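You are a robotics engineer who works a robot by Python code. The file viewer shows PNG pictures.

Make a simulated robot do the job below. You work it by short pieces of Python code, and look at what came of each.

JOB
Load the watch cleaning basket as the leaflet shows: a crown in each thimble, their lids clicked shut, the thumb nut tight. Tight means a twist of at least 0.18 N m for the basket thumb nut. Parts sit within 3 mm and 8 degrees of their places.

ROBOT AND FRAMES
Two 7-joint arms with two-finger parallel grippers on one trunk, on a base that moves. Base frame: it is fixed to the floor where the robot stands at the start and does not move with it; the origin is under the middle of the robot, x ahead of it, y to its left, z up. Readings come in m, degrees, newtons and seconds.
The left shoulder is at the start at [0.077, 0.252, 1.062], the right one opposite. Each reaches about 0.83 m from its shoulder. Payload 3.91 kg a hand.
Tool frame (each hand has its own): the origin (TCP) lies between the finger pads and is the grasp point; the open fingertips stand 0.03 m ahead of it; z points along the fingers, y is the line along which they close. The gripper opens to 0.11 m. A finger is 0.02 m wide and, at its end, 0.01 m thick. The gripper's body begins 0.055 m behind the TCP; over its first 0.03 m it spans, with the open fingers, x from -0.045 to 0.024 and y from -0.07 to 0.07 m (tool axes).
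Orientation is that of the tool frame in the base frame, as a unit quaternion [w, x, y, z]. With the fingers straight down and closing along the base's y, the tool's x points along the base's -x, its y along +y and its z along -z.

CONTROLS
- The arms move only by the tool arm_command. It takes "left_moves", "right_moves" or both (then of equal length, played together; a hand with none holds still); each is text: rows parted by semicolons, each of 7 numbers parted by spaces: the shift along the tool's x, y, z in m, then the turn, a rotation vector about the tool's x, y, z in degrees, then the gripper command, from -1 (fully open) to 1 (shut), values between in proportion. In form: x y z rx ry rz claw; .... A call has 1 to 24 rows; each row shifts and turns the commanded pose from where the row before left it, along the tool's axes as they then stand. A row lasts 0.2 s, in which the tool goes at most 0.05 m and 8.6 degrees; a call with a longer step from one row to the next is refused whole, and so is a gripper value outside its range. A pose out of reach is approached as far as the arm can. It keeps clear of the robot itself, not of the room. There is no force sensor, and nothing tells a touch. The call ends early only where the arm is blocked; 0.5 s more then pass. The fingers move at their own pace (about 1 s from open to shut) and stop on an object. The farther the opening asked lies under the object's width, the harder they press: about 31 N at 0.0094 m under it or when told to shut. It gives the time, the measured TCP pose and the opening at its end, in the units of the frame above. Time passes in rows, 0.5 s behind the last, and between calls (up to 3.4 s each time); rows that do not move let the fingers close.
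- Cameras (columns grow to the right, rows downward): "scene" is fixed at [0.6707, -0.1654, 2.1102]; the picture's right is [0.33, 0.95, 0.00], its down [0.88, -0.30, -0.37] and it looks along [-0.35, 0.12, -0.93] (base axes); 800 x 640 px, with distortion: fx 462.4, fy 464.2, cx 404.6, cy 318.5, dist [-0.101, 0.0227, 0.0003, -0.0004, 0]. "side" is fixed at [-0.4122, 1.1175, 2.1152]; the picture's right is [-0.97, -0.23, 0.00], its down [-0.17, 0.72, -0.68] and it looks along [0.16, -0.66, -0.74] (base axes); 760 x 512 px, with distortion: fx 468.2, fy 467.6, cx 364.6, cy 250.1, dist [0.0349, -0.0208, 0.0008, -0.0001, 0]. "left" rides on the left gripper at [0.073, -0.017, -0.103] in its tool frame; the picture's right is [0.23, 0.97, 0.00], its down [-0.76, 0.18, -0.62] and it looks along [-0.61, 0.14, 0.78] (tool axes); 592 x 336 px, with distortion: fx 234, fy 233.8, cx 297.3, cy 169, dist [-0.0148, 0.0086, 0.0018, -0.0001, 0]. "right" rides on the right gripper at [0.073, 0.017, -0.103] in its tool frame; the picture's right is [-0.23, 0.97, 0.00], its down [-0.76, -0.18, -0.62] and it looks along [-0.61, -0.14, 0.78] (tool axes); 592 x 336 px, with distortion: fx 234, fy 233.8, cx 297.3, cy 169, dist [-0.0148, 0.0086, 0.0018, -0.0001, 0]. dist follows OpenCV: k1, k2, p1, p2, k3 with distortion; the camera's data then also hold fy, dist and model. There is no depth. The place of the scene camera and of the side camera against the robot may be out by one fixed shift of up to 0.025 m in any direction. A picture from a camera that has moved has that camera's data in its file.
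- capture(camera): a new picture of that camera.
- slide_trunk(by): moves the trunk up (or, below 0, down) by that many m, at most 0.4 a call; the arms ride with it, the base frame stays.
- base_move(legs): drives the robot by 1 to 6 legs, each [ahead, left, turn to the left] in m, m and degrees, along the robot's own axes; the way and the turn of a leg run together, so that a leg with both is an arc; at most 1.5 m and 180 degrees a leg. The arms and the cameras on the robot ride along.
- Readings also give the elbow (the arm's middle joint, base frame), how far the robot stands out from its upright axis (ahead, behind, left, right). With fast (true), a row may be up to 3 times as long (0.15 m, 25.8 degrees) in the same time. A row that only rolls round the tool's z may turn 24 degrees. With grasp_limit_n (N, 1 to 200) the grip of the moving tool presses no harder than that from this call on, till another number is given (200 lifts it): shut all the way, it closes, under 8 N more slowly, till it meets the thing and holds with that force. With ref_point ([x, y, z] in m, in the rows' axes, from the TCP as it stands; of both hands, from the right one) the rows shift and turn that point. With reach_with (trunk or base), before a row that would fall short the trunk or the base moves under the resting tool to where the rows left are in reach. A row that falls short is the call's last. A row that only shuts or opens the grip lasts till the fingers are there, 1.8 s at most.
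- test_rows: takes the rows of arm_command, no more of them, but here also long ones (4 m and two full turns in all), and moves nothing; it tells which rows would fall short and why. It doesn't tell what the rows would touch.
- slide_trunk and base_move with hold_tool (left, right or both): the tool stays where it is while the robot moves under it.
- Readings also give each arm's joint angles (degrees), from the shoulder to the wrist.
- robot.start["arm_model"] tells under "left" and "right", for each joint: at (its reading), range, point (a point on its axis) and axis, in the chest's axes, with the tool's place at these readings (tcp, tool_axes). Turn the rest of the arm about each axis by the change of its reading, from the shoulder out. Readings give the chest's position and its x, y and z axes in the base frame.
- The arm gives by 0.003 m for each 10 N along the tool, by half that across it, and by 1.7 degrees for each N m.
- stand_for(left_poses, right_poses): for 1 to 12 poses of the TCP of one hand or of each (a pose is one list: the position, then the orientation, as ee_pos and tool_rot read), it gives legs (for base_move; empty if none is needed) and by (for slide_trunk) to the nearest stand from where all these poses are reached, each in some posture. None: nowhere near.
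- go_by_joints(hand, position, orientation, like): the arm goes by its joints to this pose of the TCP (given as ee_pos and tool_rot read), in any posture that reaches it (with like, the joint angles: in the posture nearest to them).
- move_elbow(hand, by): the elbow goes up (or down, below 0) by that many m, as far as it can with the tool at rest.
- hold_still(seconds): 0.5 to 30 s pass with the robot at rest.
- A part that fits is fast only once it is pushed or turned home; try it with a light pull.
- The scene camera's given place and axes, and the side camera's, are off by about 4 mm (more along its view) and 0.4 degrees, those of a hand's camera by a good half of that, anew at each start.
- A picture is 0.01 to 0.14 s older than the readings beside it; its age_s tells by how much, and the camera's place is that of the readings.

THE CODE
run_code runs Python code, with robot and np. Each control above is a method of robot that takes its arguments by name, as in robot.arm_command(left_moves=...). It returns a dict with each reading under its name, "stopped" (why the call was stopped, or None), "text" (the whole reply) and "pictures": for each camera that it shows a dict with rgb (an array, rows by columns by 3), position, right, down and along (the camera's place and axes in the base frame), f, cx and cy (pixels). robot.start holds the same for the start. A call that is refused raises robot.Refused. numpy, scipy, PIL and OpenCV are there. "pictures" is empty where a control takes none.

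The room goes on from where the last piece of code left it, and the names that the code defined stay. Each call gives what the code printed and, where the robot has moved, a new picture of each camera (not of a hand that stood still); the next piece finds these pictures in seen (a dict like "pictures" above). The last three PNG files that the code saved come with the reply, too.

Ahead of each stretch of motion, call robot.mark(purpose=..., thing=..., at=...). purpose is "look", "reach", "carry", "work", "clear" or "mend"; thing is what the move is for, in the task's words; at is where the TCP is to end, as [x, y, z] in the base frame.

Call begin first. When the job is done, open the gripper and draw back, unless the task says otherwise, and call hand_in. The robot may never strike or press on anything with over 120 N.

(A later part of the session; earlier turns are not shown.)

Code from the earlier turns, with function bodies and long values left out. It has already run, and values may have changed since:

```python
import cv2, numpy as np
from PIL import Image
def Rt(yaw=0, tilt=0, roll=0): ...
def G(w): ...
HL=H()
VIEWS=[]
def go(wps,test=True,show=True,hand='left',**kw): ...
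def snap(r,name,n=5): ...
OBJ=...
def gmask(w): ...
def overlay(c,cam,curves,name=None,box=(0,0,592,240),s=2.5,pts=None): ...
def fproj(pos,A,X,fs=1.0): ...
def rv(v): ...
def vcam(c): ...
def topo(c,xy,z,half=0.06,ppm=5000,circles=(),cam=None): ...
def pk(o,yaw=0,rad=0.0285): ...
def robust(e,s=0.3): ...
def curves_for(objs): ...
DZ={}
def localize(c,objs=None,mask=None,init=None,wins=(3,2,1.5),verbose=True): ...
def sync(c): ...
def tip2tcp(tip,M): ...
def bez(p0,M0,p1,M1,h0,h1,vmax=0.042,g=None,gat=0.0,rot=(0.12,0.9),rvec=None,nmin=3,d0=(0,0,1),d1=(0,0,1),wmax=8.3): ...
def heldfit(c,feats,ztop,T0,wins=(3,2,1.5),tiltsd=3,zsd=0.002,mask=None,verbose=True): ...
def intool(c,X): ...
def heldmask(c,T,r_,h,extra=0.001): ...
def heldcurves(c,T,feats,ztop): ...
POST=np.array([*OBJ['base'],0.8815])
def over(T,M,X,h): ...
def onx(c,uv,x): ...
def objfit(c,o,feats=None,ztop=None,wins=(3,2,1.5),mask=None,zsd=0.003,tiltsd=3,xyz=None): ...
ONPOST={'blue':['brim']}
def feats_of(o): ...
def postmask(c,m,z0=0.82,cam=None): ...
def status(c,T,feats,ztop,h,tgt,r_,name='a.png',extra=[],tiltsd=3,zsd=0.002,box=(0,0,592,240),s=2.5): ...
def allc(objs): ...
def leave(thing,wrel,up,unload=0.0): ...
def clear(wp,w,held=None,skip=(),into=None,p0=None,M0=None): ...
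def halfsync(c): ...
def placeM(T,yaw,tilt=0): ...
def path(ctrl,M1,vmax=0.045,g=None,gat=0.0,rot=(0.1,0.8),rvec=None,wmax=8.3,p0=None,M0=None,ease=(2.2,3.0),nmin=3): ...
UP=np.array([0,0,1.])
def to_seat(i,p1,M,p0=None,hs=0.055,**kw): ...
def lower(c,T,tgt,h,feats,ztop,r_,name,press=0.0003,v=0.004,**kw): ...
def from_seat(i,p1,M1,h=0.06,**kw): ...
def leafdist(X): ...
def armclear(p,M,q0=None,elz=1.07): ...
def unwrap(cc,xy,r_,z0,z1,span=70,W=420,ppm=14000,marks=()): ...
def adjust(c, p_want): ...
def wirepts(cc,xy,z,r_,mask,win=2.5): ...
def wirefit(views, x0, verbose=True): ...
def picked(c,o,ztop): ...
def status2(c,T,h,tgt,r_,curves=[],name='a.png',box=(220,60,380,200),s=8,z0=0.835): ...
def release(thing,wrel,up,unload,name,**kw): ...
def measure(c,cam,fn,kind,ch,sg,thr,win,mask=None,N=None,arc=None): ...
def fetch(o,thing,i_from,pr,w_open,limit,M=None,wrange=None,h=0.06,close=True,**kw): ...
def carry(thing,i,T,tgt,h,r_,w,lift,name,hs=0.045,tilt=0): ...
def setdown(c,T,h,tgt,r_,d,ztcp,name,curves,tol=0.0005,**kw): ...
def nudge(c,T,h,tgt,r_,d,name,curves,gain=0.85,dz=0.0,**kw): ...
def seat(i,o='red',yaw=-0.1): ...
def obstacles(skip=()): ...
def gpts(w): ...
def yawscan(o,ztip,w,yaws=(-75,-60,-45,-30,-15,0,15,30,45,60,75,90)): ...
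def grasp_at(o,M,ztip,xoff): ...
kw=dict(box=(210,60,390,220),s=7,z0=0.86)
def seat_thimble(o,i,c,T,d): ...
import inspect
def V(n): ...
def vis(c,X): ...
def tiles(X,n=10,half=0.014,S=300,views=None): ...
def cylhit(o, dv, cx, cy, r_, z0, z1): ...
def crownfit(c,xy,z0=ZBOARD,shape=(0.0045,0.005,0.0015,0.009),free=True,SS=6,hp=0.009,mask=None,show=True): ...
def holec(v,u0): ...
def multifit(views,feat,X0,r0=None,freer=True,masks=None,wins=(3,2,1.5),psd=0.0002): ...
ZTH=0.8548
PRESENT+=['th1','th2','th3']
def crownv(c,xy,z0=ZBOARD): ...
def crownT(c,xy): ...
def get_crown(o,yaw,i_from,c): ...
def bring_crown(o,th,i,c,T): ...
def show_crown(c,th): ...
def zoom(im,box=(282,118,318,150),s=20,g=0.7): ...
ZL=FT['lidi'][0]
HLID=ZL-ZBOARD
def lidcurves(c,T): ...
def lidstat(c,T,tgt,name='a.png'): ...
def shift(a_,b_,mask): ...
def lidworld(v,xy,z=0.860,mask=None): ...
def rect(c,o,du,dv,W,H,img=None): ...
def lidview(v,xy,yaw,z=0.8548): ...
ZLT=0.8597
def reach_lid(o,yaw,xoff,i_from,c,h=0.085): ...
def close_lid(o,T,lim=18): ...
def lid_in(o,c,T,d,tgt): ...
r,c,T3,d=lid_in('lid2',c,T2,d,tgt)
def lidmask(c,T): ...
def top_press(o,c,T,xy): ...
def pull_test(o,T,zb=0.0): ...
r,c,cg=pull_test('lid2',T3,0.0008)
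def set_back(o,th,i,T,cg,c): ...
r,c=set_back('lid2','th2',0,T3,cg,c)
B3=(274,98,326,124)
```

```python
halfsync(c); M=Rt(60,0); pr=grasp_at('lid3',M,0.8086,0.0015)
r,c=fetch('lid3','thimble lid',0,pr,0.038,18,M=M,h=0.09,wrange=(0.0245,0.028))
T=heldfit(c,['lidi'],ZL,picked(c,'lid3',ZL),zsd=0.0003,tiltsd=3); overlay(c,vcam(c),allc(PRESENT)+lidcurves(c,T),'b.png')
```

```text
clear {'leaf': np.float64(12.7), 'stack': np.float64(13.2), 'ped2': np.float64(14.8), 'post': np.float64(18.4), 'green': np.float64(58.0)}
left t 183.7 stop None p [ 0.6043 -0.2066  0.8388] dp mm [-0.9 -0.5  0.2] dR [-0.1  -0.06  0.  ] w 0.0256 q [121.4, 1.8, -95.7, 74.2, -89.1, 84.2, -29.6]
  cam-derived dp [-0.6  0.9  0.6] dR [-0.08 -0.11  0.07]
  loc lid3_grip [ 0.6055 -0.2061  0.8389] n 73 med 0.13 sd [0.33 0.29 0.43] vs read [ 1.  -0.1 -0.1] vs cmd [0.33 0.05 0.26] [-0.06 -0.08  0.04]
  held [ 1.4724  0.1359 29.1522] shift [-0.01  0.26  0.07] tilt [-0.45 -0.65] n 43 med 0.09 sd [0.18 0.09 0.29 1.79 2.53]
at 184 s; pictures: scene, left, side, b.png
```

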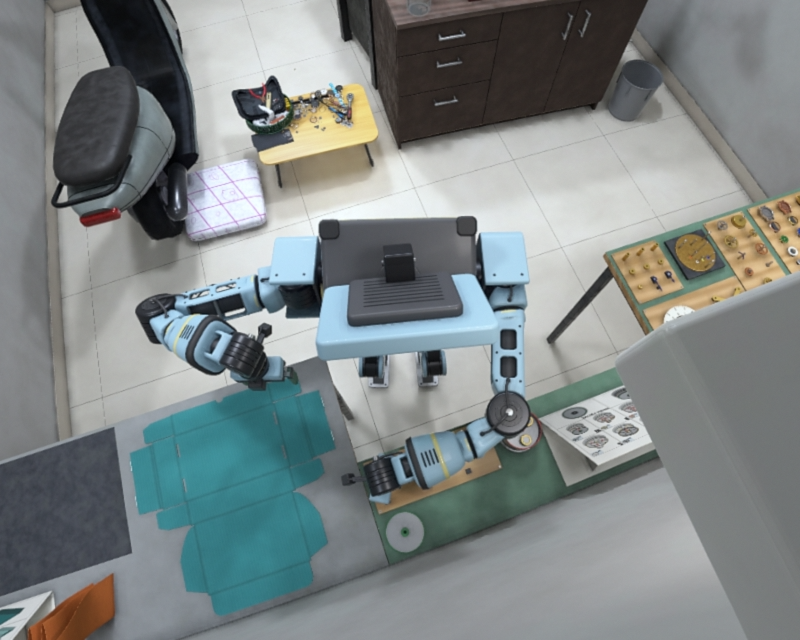

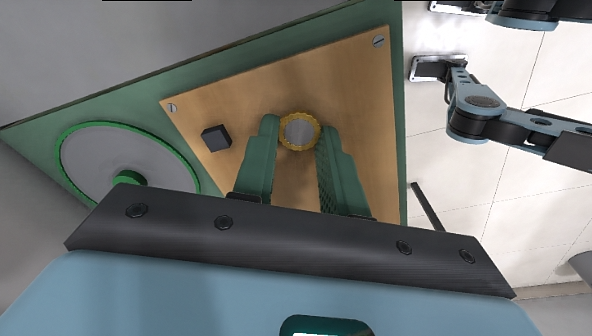

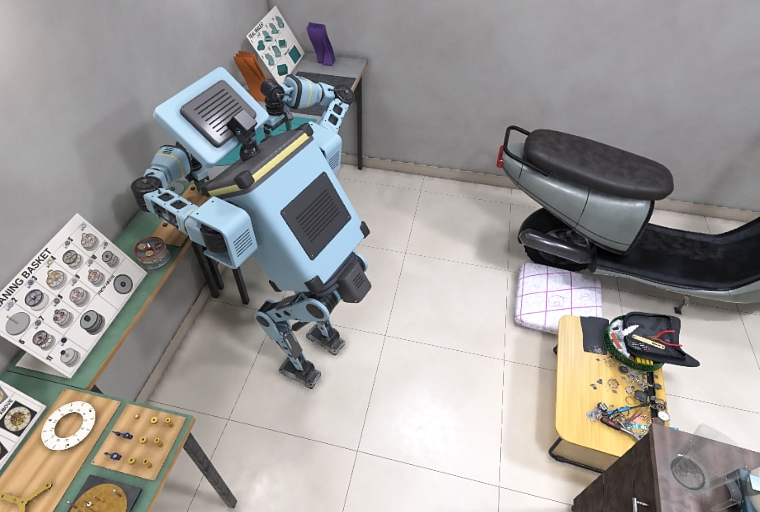

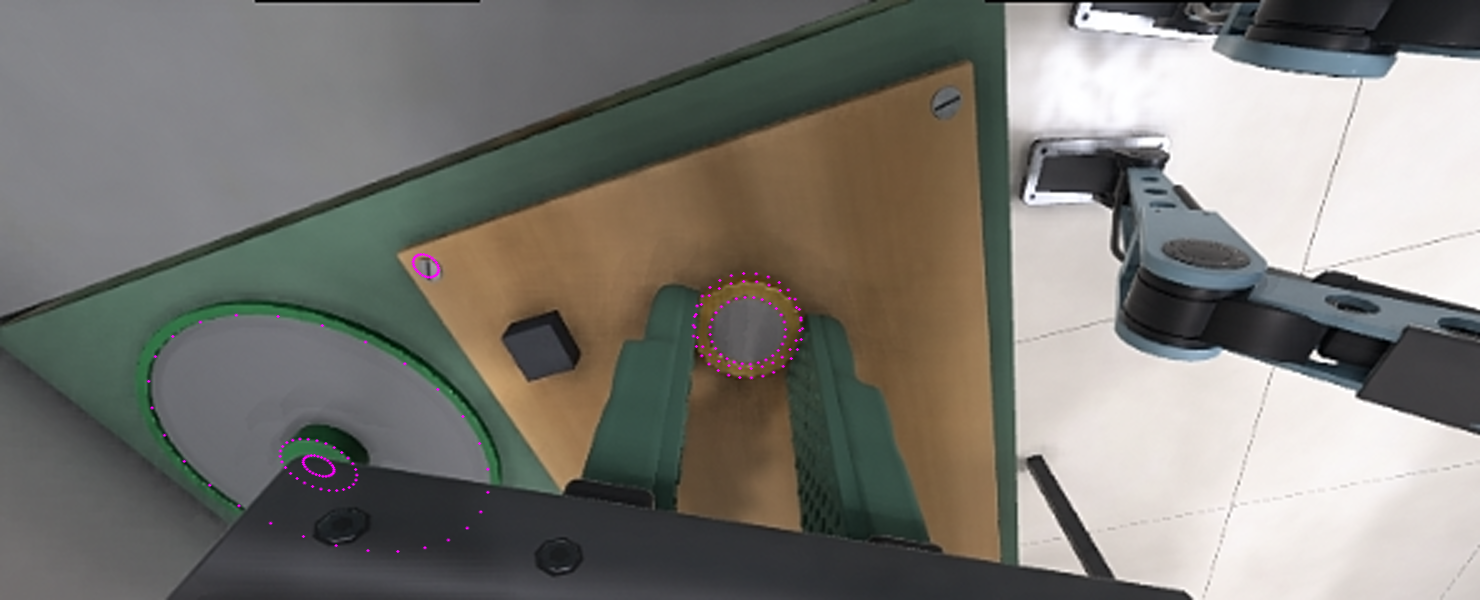

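```python
T=(T[0],c['tM'].T.copy())
v=V('lid2_left'); P_,_=objfit(v,'th3',mask=v['_pm'],zsd=0.0002,tiltsd=0.3); OBJ['th3']=list((P_[:2]+OBJ['th3'])/2)
halfsync(c); tgt=np.r_[OBJ['th3'],ZTH]
r,c=carry('thimble lid',2,T,tgt,HLID,0.0137,0.026,0.004,'lid3_over',hs=0.065)
T2=heldfit(c,['lidi'],ZL,T,zsd=0.0002,tiltsd=0.5); d=status2(c,T2,HLID,tgt,0.0137,[],**kw)
```

```text
th3 [0.5924 0.1493 0.8548] vs expected [ 0.01  0.02 -0.  ] tilt [0. 0.]
  clear {'stack': np.float64(5.3), 'post': np.float64(11.7), 'ped2': np.float64(20.4), 'ped1': np.float64(60.6), 'nut': np.float64(62.4)}
left t 186.4 stop None p [0.5927 0.1496 0.8942] dp mm [-0.5 -0.9 -0.9] dR [-0.16  0.04  0.  ] w 0.0256 q [128.5, 65.6, -93.0, 128.0, -86.2, 90.5, -39.7]
  cam-derived dp [-0.9 -0.7  0.4] dR [-0.03  0.13  0.05]
  held [ 1.4009  0.0998 29.056 ] shift [0.07 0.04 0.1 ] tilt [-0.13 -0.35] n 42 med 0.21 sd [0.15 0.1  0.2  0.82 0.85]
  loc lid3_over [0.5933 0.1489 0.8952] n 66 med 0.20 sd [0.14 0.15 0.35] vs read [ 0.9 -0.7  0.4] vs cmd [ 0.13 -1.57  0.14] [-0.19  0.02  0.01]
  part bottom - target [ 0.2001 -1.6004  4.2357] axis [-0.0335 -0.2235]
at 186 s; pictures: scene, left, side, a.png
```

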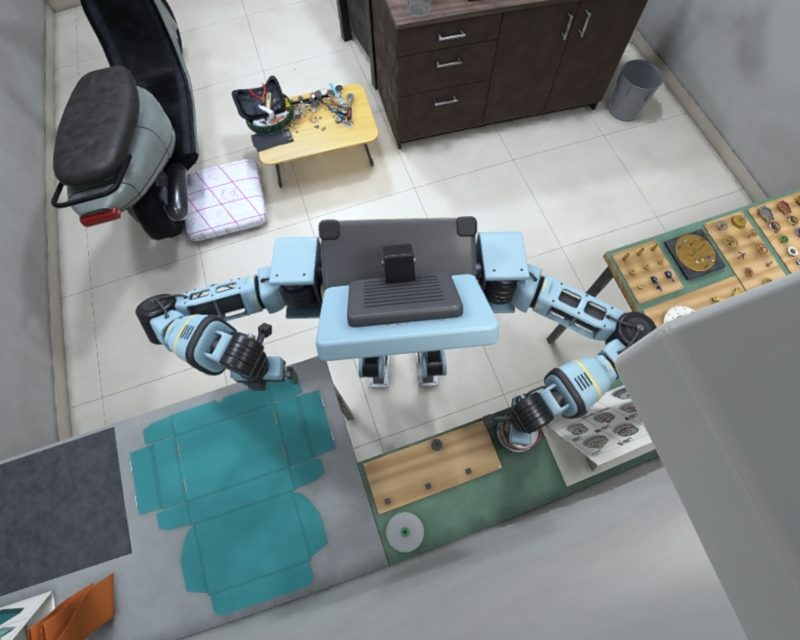

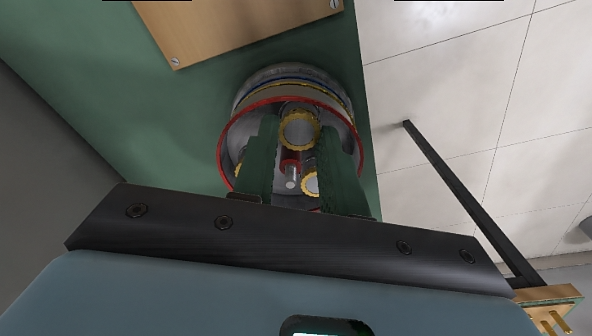

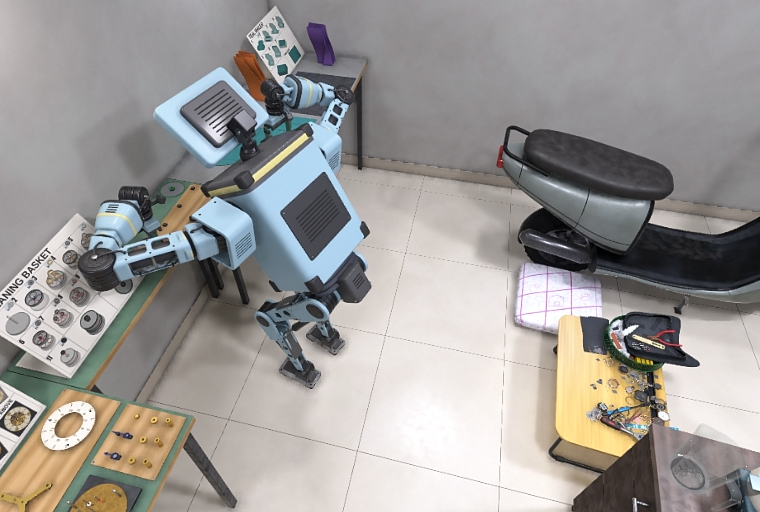

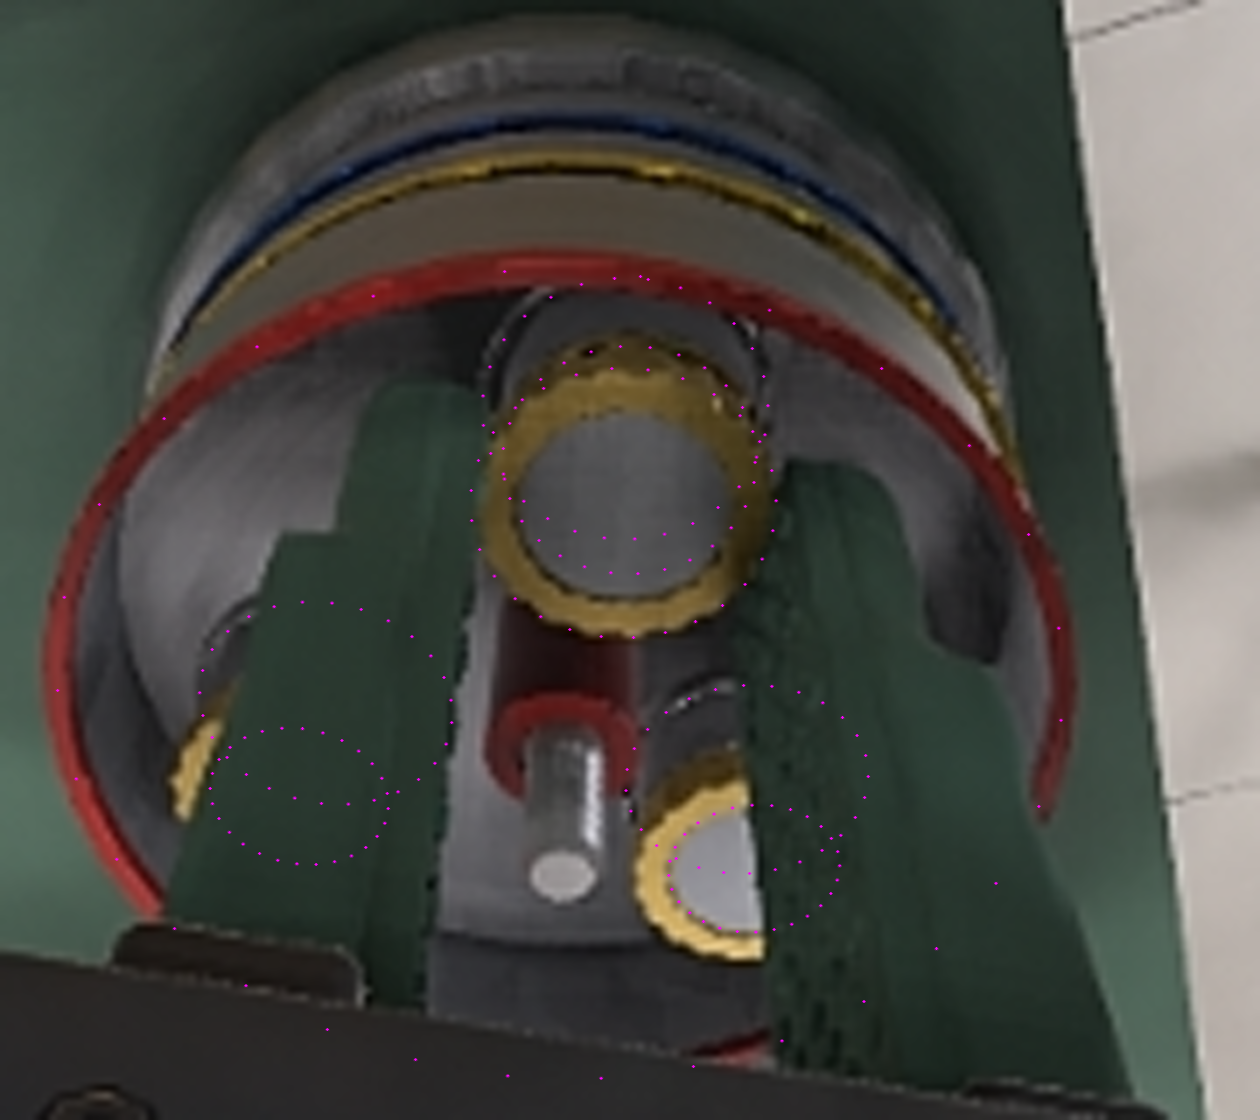

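```python
r,c,T3,d=lid_in('lid3',c,T2,np.r_[0.85*d[:2],d[2]],tgt)
```

```text
left t 187.3 stop None p [0.5936 0.1517 0.8887] dp mm [ 0.6 -0.1  0.2] dR [-0.16  0.04  0.  ] w 0.0256 q [127.6, 65.9, -93.3, 128.0, -87.1, 89.9, -40.1]
  cam-derived dp [ 0.5 -0.2  1.5] dR [-0.07  0.01  0.15]
  held [ 1.6402  0.0262 28.5816] shift [-0.06 -0.24  0.48] tilt [-0.59 -1.11] n 43 med 0.10 sd [0.29 0.1  0.51 1.68 1.98]
  loc lid3_down [0.5936 0.1506 0.8888] n 63 med 0.19 sd [0.12 0.13 0.31] vs read [ 0.1 -1.  -0.5] vs cmd [ 0.57 -1.27  0.36] [-0.21 -0.    0.05]
  part bottom - target [ 0.5015 -0.0618 -1.695 ] axis [-0.6481 -1.3126]
  lid top z 0.8602 band gap mm 1.00
at 187 s; pictures: scene, left, side, a.png
```

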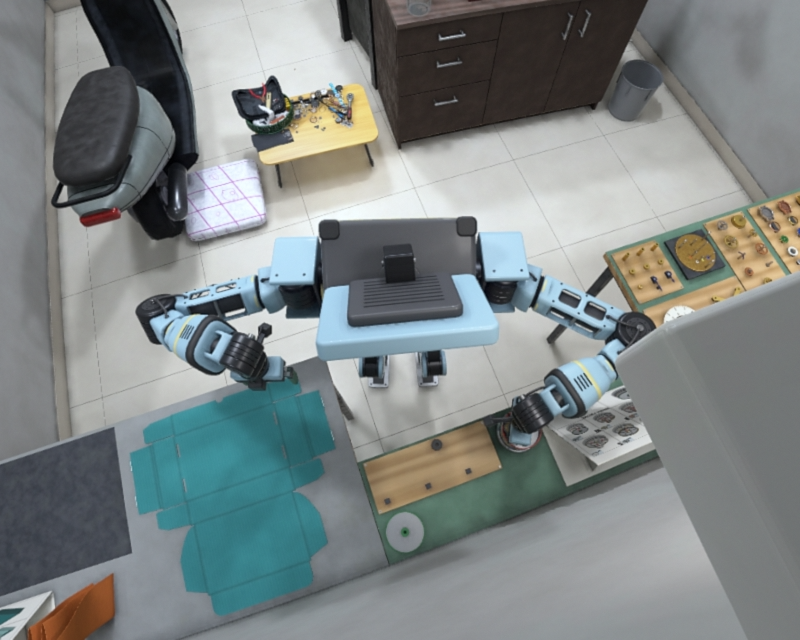

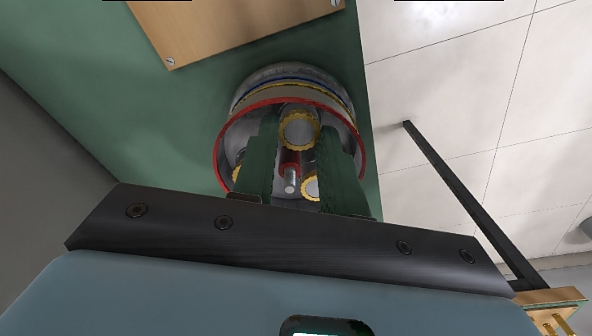

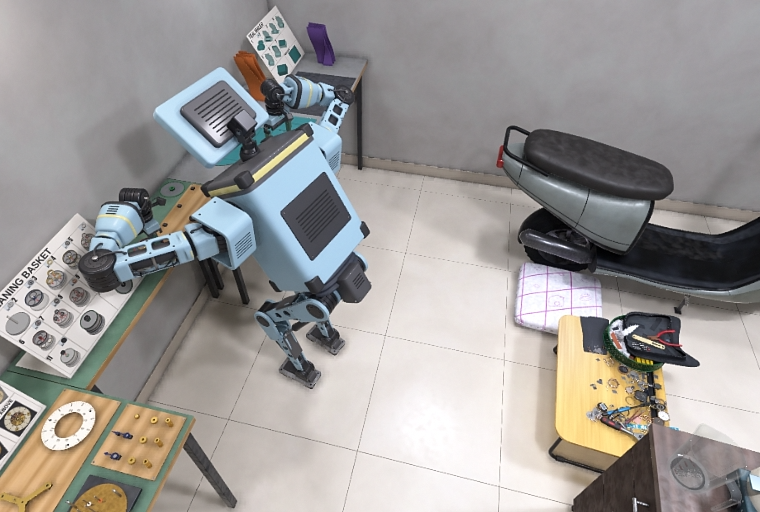

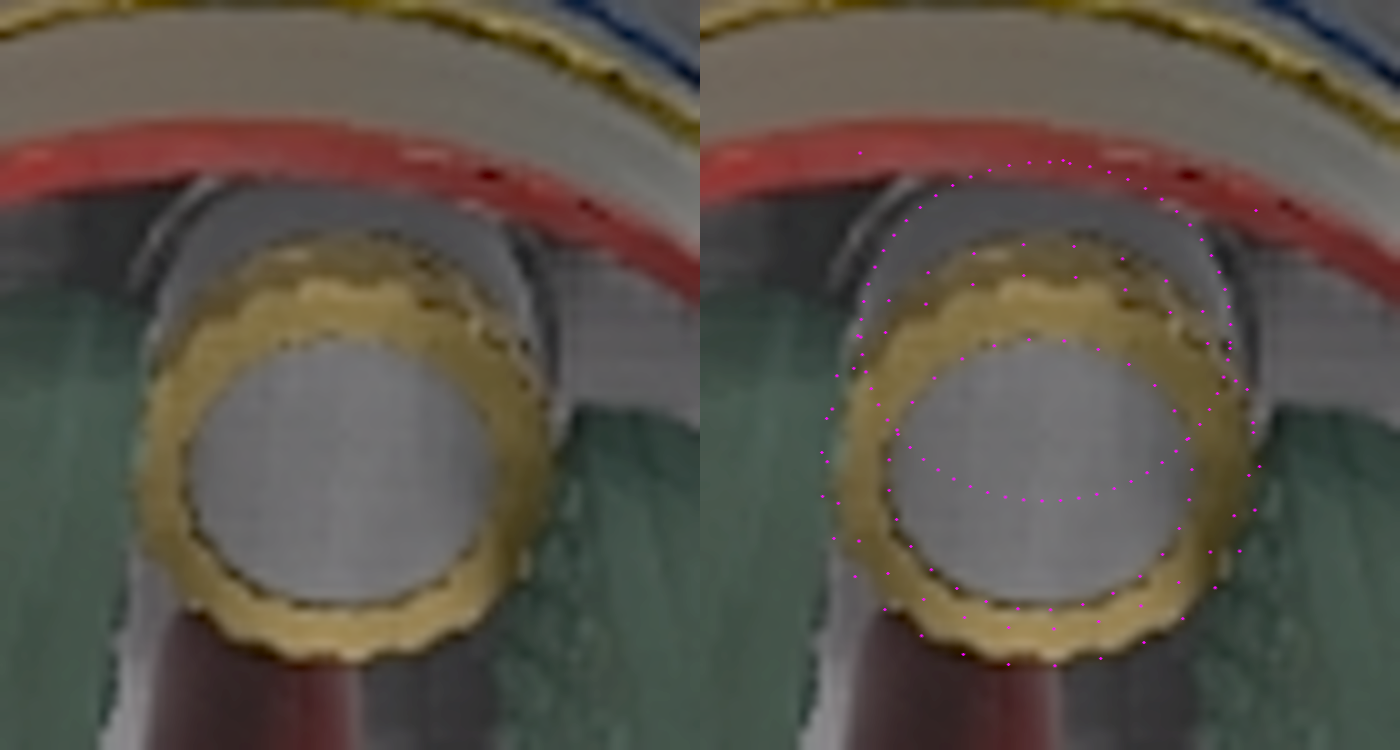

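```python
exec(inspect.getsource(top_press).replace('0.8822','0.8814'))
r,c=top_press('lid3',c,T2,np.array(OBJ['th3']))
assert c['tp'][2]<0.8932
r,c,cg=pull_test('lid3',T2,-0.0001)
for v in (cg,c):
    I=v['rgb'].astype(float); print(v['name'],((I[...,0]+I[...,1])/2-I[...,2])[102:117,294:305].mean(1).round(0))
```

```text
left t 188.7 stop None p [0.5943 0.151  0.897 ] dp mm [ 1.3 -0.8  0.2] dR [-0.16  0.04  0.  ] w 0.0155 q [128.3, 65.9, -92.6, 127.9, -86.1, 90.8, -40.1]
  cam-derived dp [-0.2 -0.1 -0.4] dR [ 0.08  0.06 -0.03]
  loc lid3_above [0.5936 0.1506 0.8965] n 61 med 0.10 sd [0.12 0.13 0.3 ] vs read [ 0.1 -0.7 -0.2] vs cmd [ 0.58 -1.2  -0.32] [-0.11  0.02 -0.01]
lid at [0.5925 0.1488 0.8603] [ 0.1008 -0.4982]
left t 189.7 stop None p [0.592  0.1513 0.8931] dp mm [-1.  -0.5 11.7] dR [-0.18 -0.37  0.  ] w 0.0155 q [127.4, 66.0, -92.6, 128.0, -87.1, 90.2, -40.1]
  cam-derived dp [-1.8 -0.5 10.7] dR [-0.24 -0.31  0.04]
  loc lid3_top [0.5933 0.1504 0.8922] n 60 med 0.19 sd [0.12 0.13 0.31] vs read [ 1.4 -0.8 -0.3] vs cmd [ 0.29 -1.47 10.82] [-0.29 -0.38 -0.02]
left t 191.9 stop None p [0.5922 0.152  0.8881] dp mm [-0.8  0.2 -0.5] dR [-0.1  -0.06  0.  ] w 0.0255 q [126.8, 66.1, -92.5, 128.0, -87.4, 90.1, -40.2]
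  cam-derived dp [-0.4  0.6 -0.1] dR [-0.05 -0.    0.05]
  loc lid3_g [0.594  0.1512 0.8882] n 65 med 0.11 sd [0.12 0.12 0.3 ] vs read [ 1.5 -1.  -0. ] vs cmd [ 0.92 -0.66 -0.35] [-0.18 -0.07 -0.02]
left t 192.4 stop None p [0.5928 0.1522 0.8913] dp mm [-0.2  0.4 -0.5] dR [-0.  0.  0.] w 0.0255 q [127.0, 66.1, -92.2, 128.0, -87.0, 90.5, -40.2]
  cam-derived dp [1.1 1.1 0.8] dR [-0.08 -0.05 -0.02]
  loc lid3_pull [0.5939 0.1513 0.8913] n 65 med 0.12 sd [0.12 0.13 0.31] vs read [ 0.4 -1.3 -0.7] vs cmd [ 0.84 -0.57 -0.54] [-0.14 -0.06 -0.02]
lid3_g [14.  4. -1. -2.  0.  6. 15. 24. 29. 33. 41. 48. 52. 52. 47.]
lid3_pull [-1. -2. -2. -2. -1.  4. 14. 23. 29. 35. 43. 51. 55. 54. 49.]
at 192 s; pictures: scene, side, b.png
```

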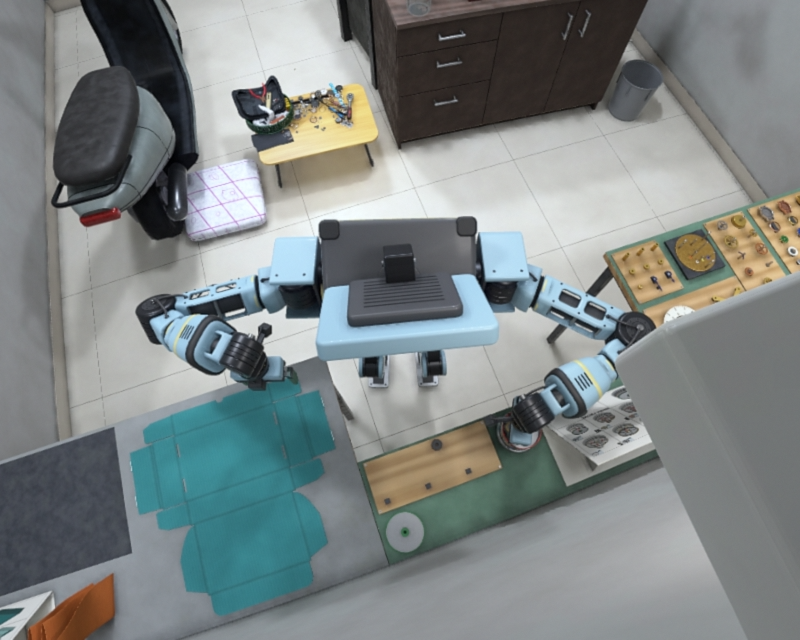

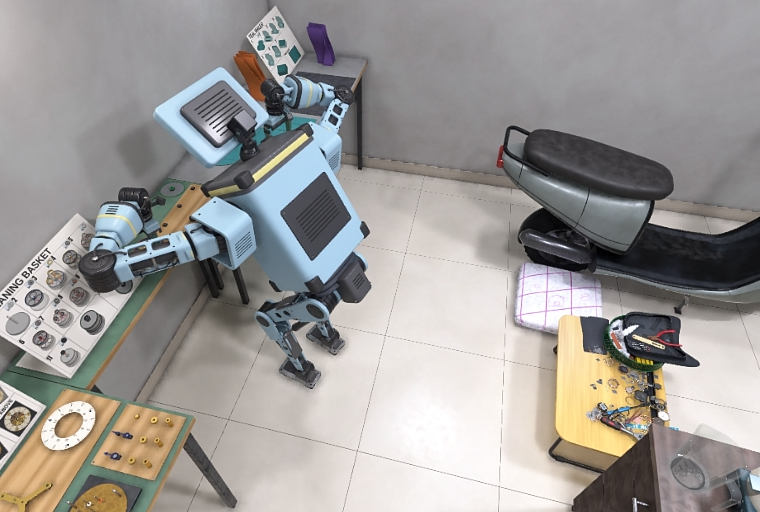

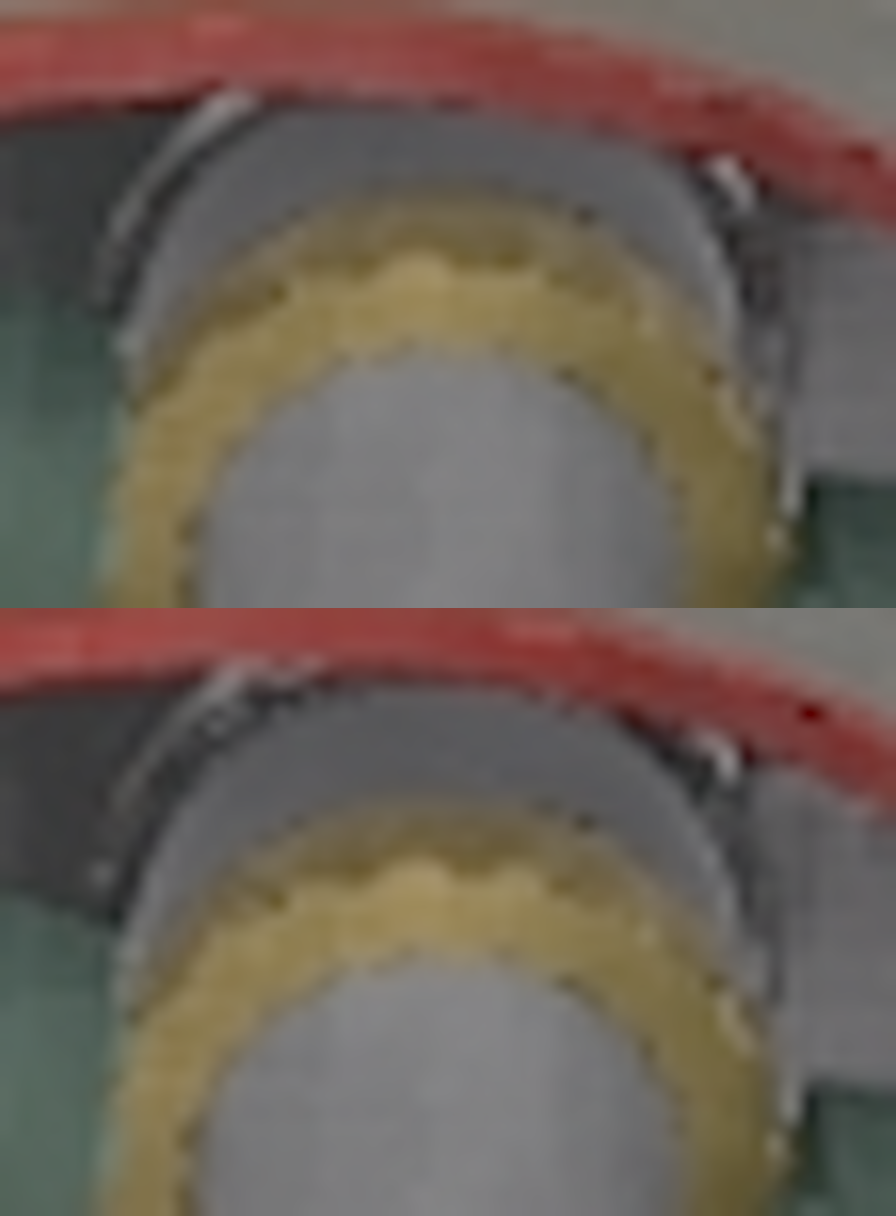

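```python
r,c=set_back('lid3','th3',2,T2,cg,c)
```

```text
centre - seat [-0.0339 -0.0588]
left t 193.1 stop None p [0.5926 0.151  0.8879] dp mm [-0.5 -0.9 -0.1] dR [-0.1  -0.06  0.  ] w 0.0255 q [126.7, 66.1, -92.3, 128.0, -87.5, 90.1, -40.2]
  cam-derived dp [0.9 0.7 1.4] dR [-0.15 -0.    0.02]
  loc lid3_set [0.5942 0.1511 0.8882] n 64 med 0.19 sd [0.12 0.13 0.31] vs read [ 0.9 -0.6 -0.4] vs cmd [ 1.12 -0.76  0.23] [-0.22 -0.07 -0.02]
  cam-derived dp [-1.1  0.9  0. ] dR [-0.1  -0.02 -0.01]
  loc lid3_left [0.5938 0.1515 0.9092] n 89 med 0.10 sd [0.14 0.13 0.24] vs read [ 1.5 -1.3 -0.3] vs cmd [ 0.75 -0.42 -0.83] [-0.23 -0.13 -0.01]
[0.5926 0.149  0.8597] [-0.0777 -0.1758]
at 194 s; pictures: scene, left, side, a.png
```

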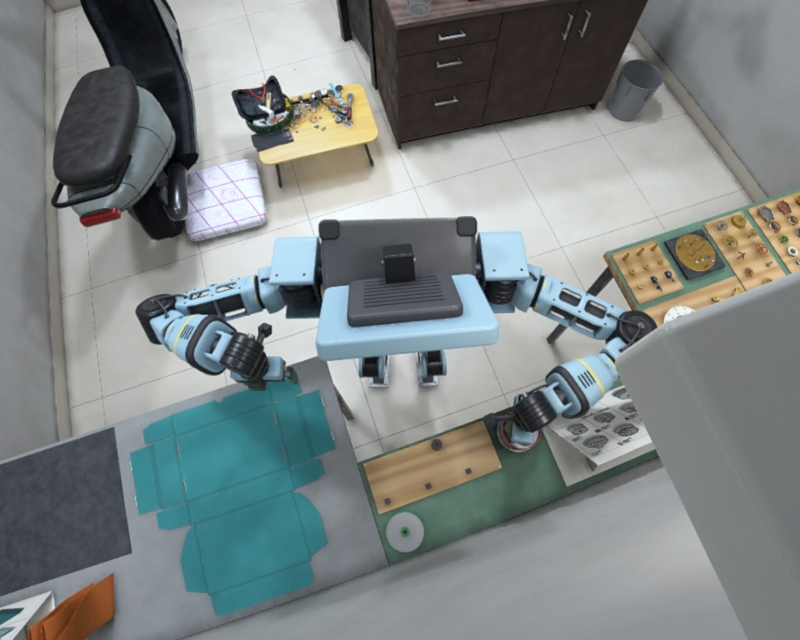

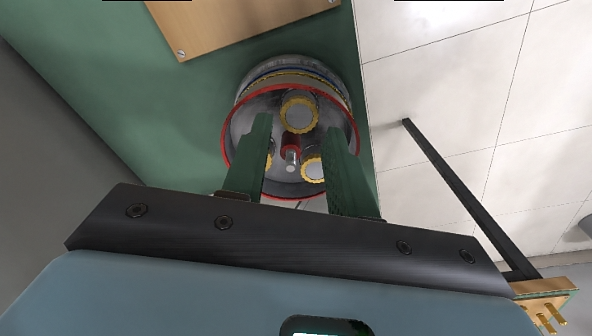

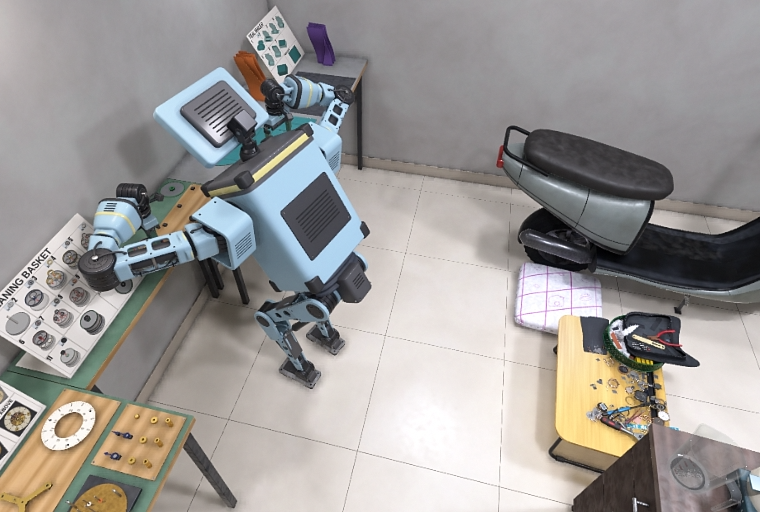

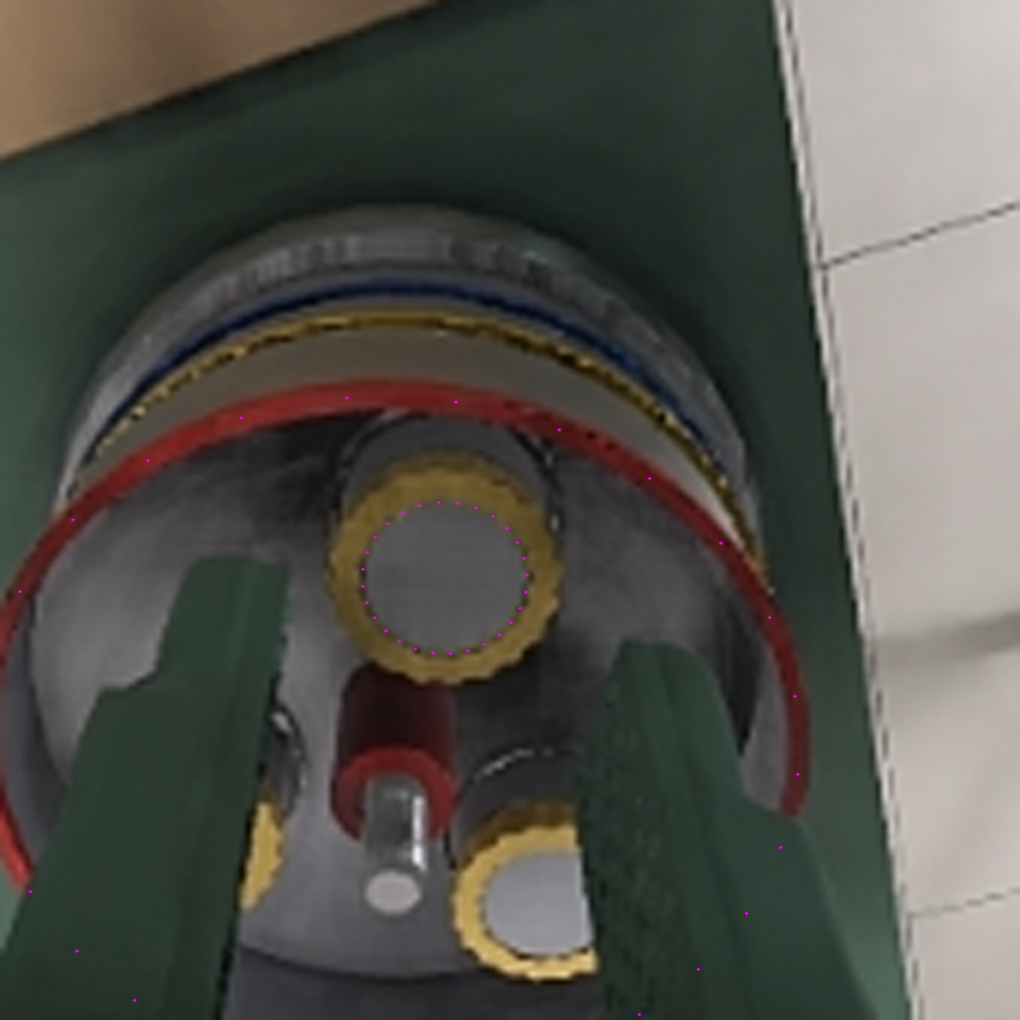

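```python
print(POST, ONPOST)
multifit([V(n) for n in ['th3_grip','back3_grip','ring3_at']],'ghub',[*OBJ['green'],0.8072],masks=[gmask(V(n)['w']) for n in ['th3_grip','back3_grip','ring3_at']])
for tilt in (6,8,10):
    M=Rt(0,tilt); pr=grasp_at('green',M,0.801+0.0024+0.0007+0.0095*np.sin(np.radians(tilt)),0.002)
    print(tilt,pr,armclear(pr,M)[0])
for n in ['red_grip','red_over','red_in','red_down','red_left']: v=V(n); print(n,v['tp'],v['w'])
```

```text
[0.607  0.1747 0.8815] {'blue': ['brim'], 'yellow': ['yrim'], 'yw0': ['ywire'], 'yw1': ['ywire'], 'yw2': ['ywire'], 'red': ['rrim'], 'rw0': ['rwire'], 'rw1': ['rwire'], 'rw2': ['rwire'], 'crown1': [], 'crown2': [], 'crown3': [], 'nut': []}
[ 0.7446 -0.2002  0.8071] r 0.01078 n [50] med 0.11 sd [14.66  2.87 12.34  1.  ]
6 [ 0.7433 -0.2002  0.8351] {'fore': np.float64(0.20257008314405545), 'grip': np.float64(0.38930804510594363), 'wrist': np.float64(0.3898398067135604), 'wall': np.float64(0.017285342327871205), 'err': np.float64(7.288620498377071e-14)}
8 [ 0.7423 -0.2002  0.8354] {'fore': np.float64(0.19463037300867442), 'grip': np.float64(0.3891223840761656), 'wrist': np.float64(0.389836182195996), 'wall': np.float64(0.022836946346534992), 'err': np.float64(1.3054565826519767e-14)}
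10 [ 0.7412 -0.2002  0.8356] {'fore': np.float64(0.18819212543310138), 'grip': np.float64(0.3889863700776989), 'wrist': np.float64(0.3898552202401565), 'wall': np.float64(0.026023962705898573), 'err': np.float64(2.618455766672135e-16)}
red_grip [0.74   0.0494 0.8404] 0.0144
red_over [0.6016 0.1753 0.9296] 0.0143
red_in [0.6026 0.1739 0.9139] 0.0143
red_down [0.6023 0.174  0.881 ] 0.0144
red_left [0.602  0.1749 0.9208] 0.0354
at 194 s; pictures: none, as the robot has not moved
```

```python
halfsync(c); M=Rt(0,10); pr=grasp_at('green',M,0.801+0.0024+0.0007+0.00165,0.002)
r,c=fetch('green','green cover',2,pr,0.036,15,M=M,h=0.08,close=False)
localize(c,objs=PRESENT+['green'])
tip=gpts(0.036); tipz=(tip@c['tM'].T+c['tp'])[:,2].min(); print('lowest finger point',tipz)
print('hub top in tool',intool(c,[*OBJ['green'],0.8072])[0]*1e3)
overlay(c,vcam(c),allc(PRESENT+['green']),'a.png')
```

```text
clear {'stack': np.float64(12.5), 'post': np.float64(20.9), 'wall': np.float64(26.0), 'ped1': np.float64(55.8), 'ped2': np.float64(67.4)}
left t 197.4 stop None p [ 0.7412 -0.1997  0.8352] dp mm [-0.   0.5 -0.4] dR [-0.01  0.24  0.11] w 0.0356 q [120.7, -3.4, -95.7, 46.4, -96.5, 81.3, -110.9]
  cam-derived dp [-1.7 -0.2 -0.1] dR [0.17 0.07 0.31]
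Traceback (most recent call last):
  File "code126", line 2, in <module>
    r,c=fetch('green','green cover',2,pr,0.036,15,M=M,h=0.08,close=False)
        ~~~~~^^^^^^^^^^^^^^^^^^^^^^^^^^^^^^^^^^^^^^^^^^^^^^^^^^^^^^^^^^^^
  File "code56", line 28, in fetch
    r=go(wp+([dict(g=1)] if close else []),grasp_limit_n=limit); c=snap(r,o+'_grip'); PRESENT.remove(o); localize(c)
                                                                                                         ~~~~~~~~^^^
  File "code18", line 21, in localize
    X=np.vstack([o[1] for o in obs]);u=np.vstack([o[2] for o in obs]);nn=np.vstack([o[3] for o in obs])
ValueError: need at least one array to concatenate
at 197 s; pictures: scene, left, side
```

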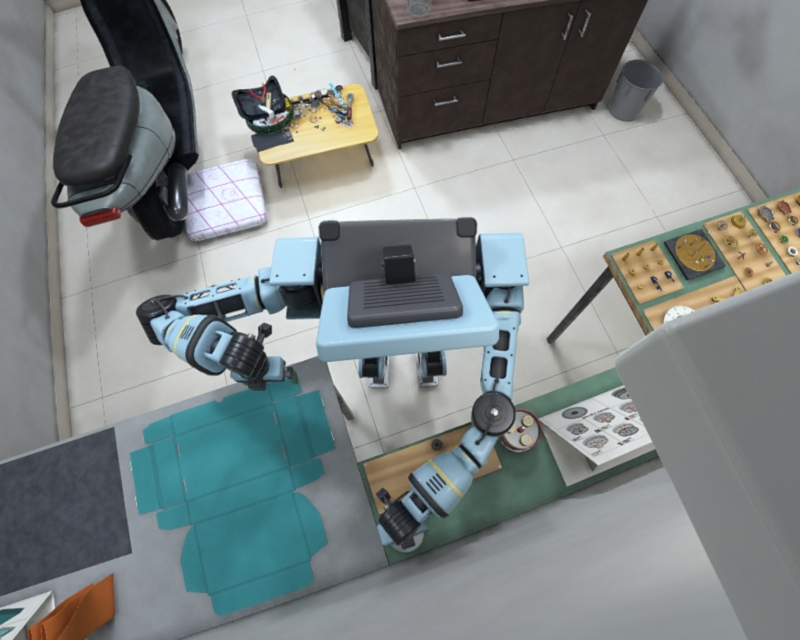

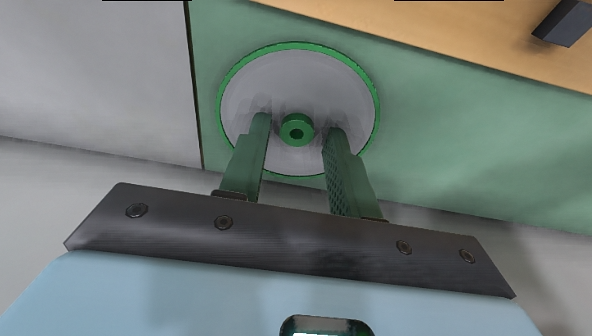

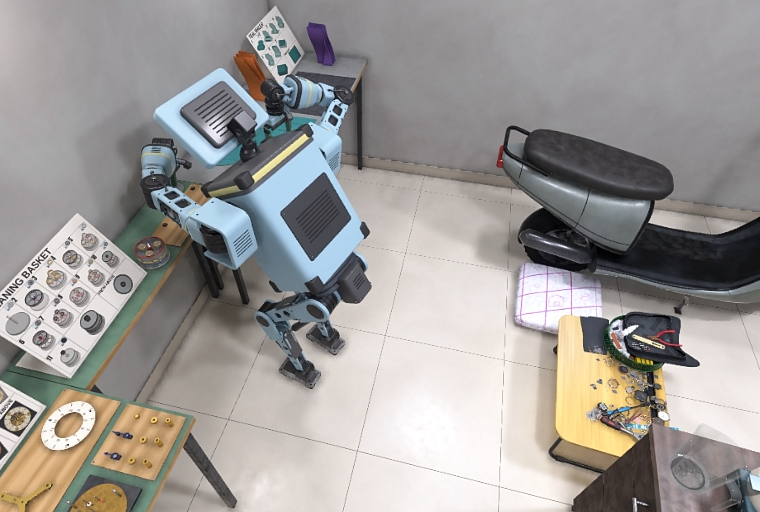

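```python
c=VIEWS[-1]; r=HL.r
localize(c,objs=['green'])
tip=gpts(0.036); tipz=(tip@c['tM'].T+c['tp'])[:,2].min(); print('lowest finger point',tipz)
print('hub top in tool',intool(c,[*OBJ['green'],0.8072])[0]*1e3)
overlay(c,vcam(c),allc(['green']),'a.png',box=(200,30,400,190),s=6)
```

```text
loc green_grip [ 0.7407 -0.199   0.8346] n 126 med 0.10 sd [0.09 0.08 0.15] vs read [ 0.5  0.9 -0.6] vs cmd [-0.49  1.27 -1.02] [0.1  0.11 0.21]
lowest finger point 0.8009192685022223
hub top in tool [ 1.0432 -1.3344 27.6469]
at 197 s; pictures: a.png
```

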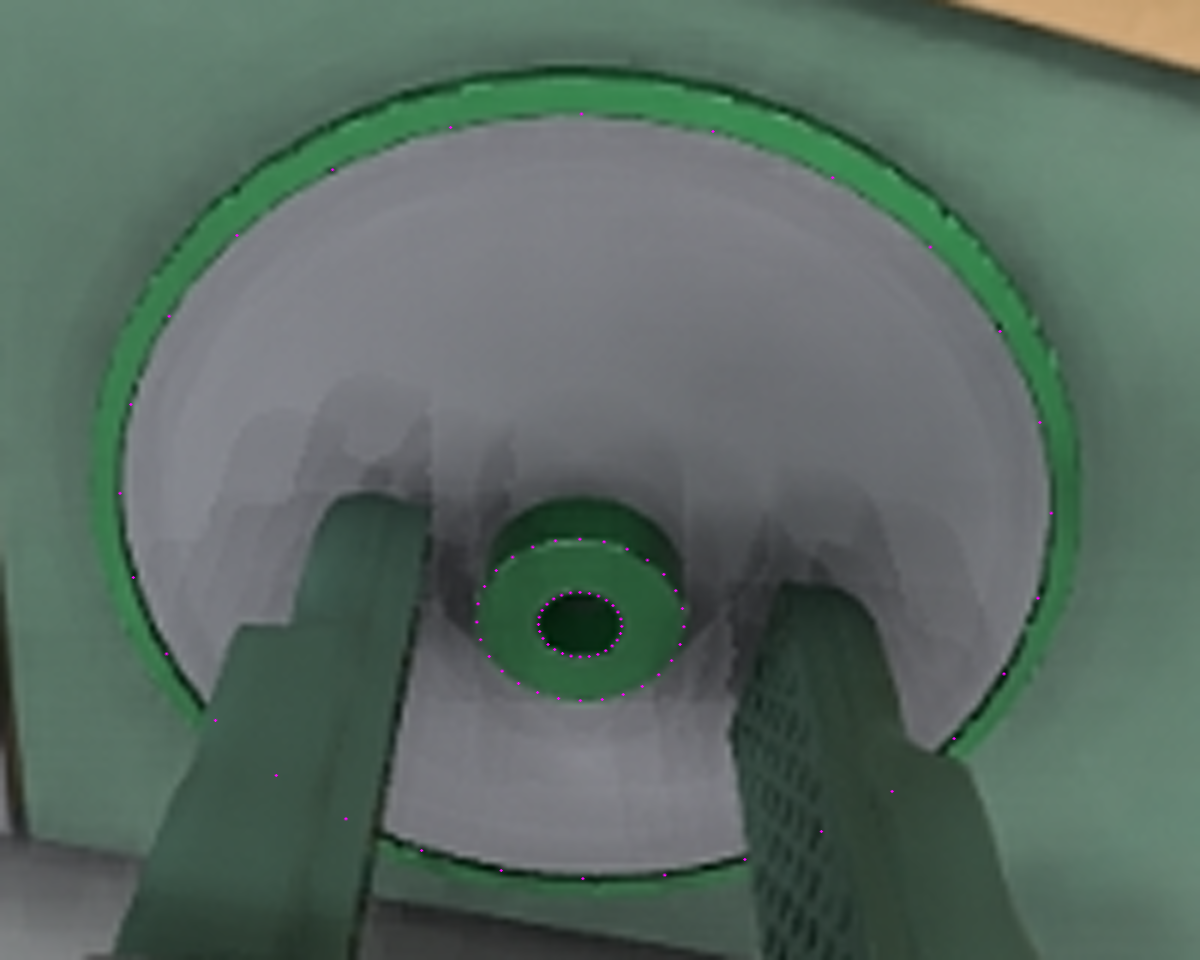

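```python
GF=['grim','ghole','ghub']; ZG=0.8072; HG=ZG-0.7985
r=go([dict(g=1)],grasp_limit_n=15); c2=snap(r,'green_shut'); c2['tp'],c2['tM']=c['tp'],c['tM']
T=heldfit(c2,GF,ZG,picked(c,'green',ZG),mask=gmask(c2['w']-0.002),zsd=0.001,tiltsd=2); c=c2
overlay(c,vcam(c),heldcurves(c,T,GF,ZG),'a.png',box=(200,30,400,190),s=6)
```

```text
left t 198.7 stop None p [ 0.7413 -0.1996  0.8352] dp mm [ 0.1  0.6 -0.4] dR [0.1  0.24 0.12] w 0.0202 q [120.7, -3.4, -95.7, 46.5, -96.6, 81.3, -110.8]
  cam-derived dp [-1.6 -0.2 -0.3] dR [0.19 0.05 0.32]
  held [ 1.1526 -0.0874 27.3652] shift [-0.16 -0.09  0.26] tilt [0.25 0.21] n 92 med 0.09 sd [0.06 0.06 0.15 0.35 0.39]
at 199 s; pictures: scene, left, side, a.png
```

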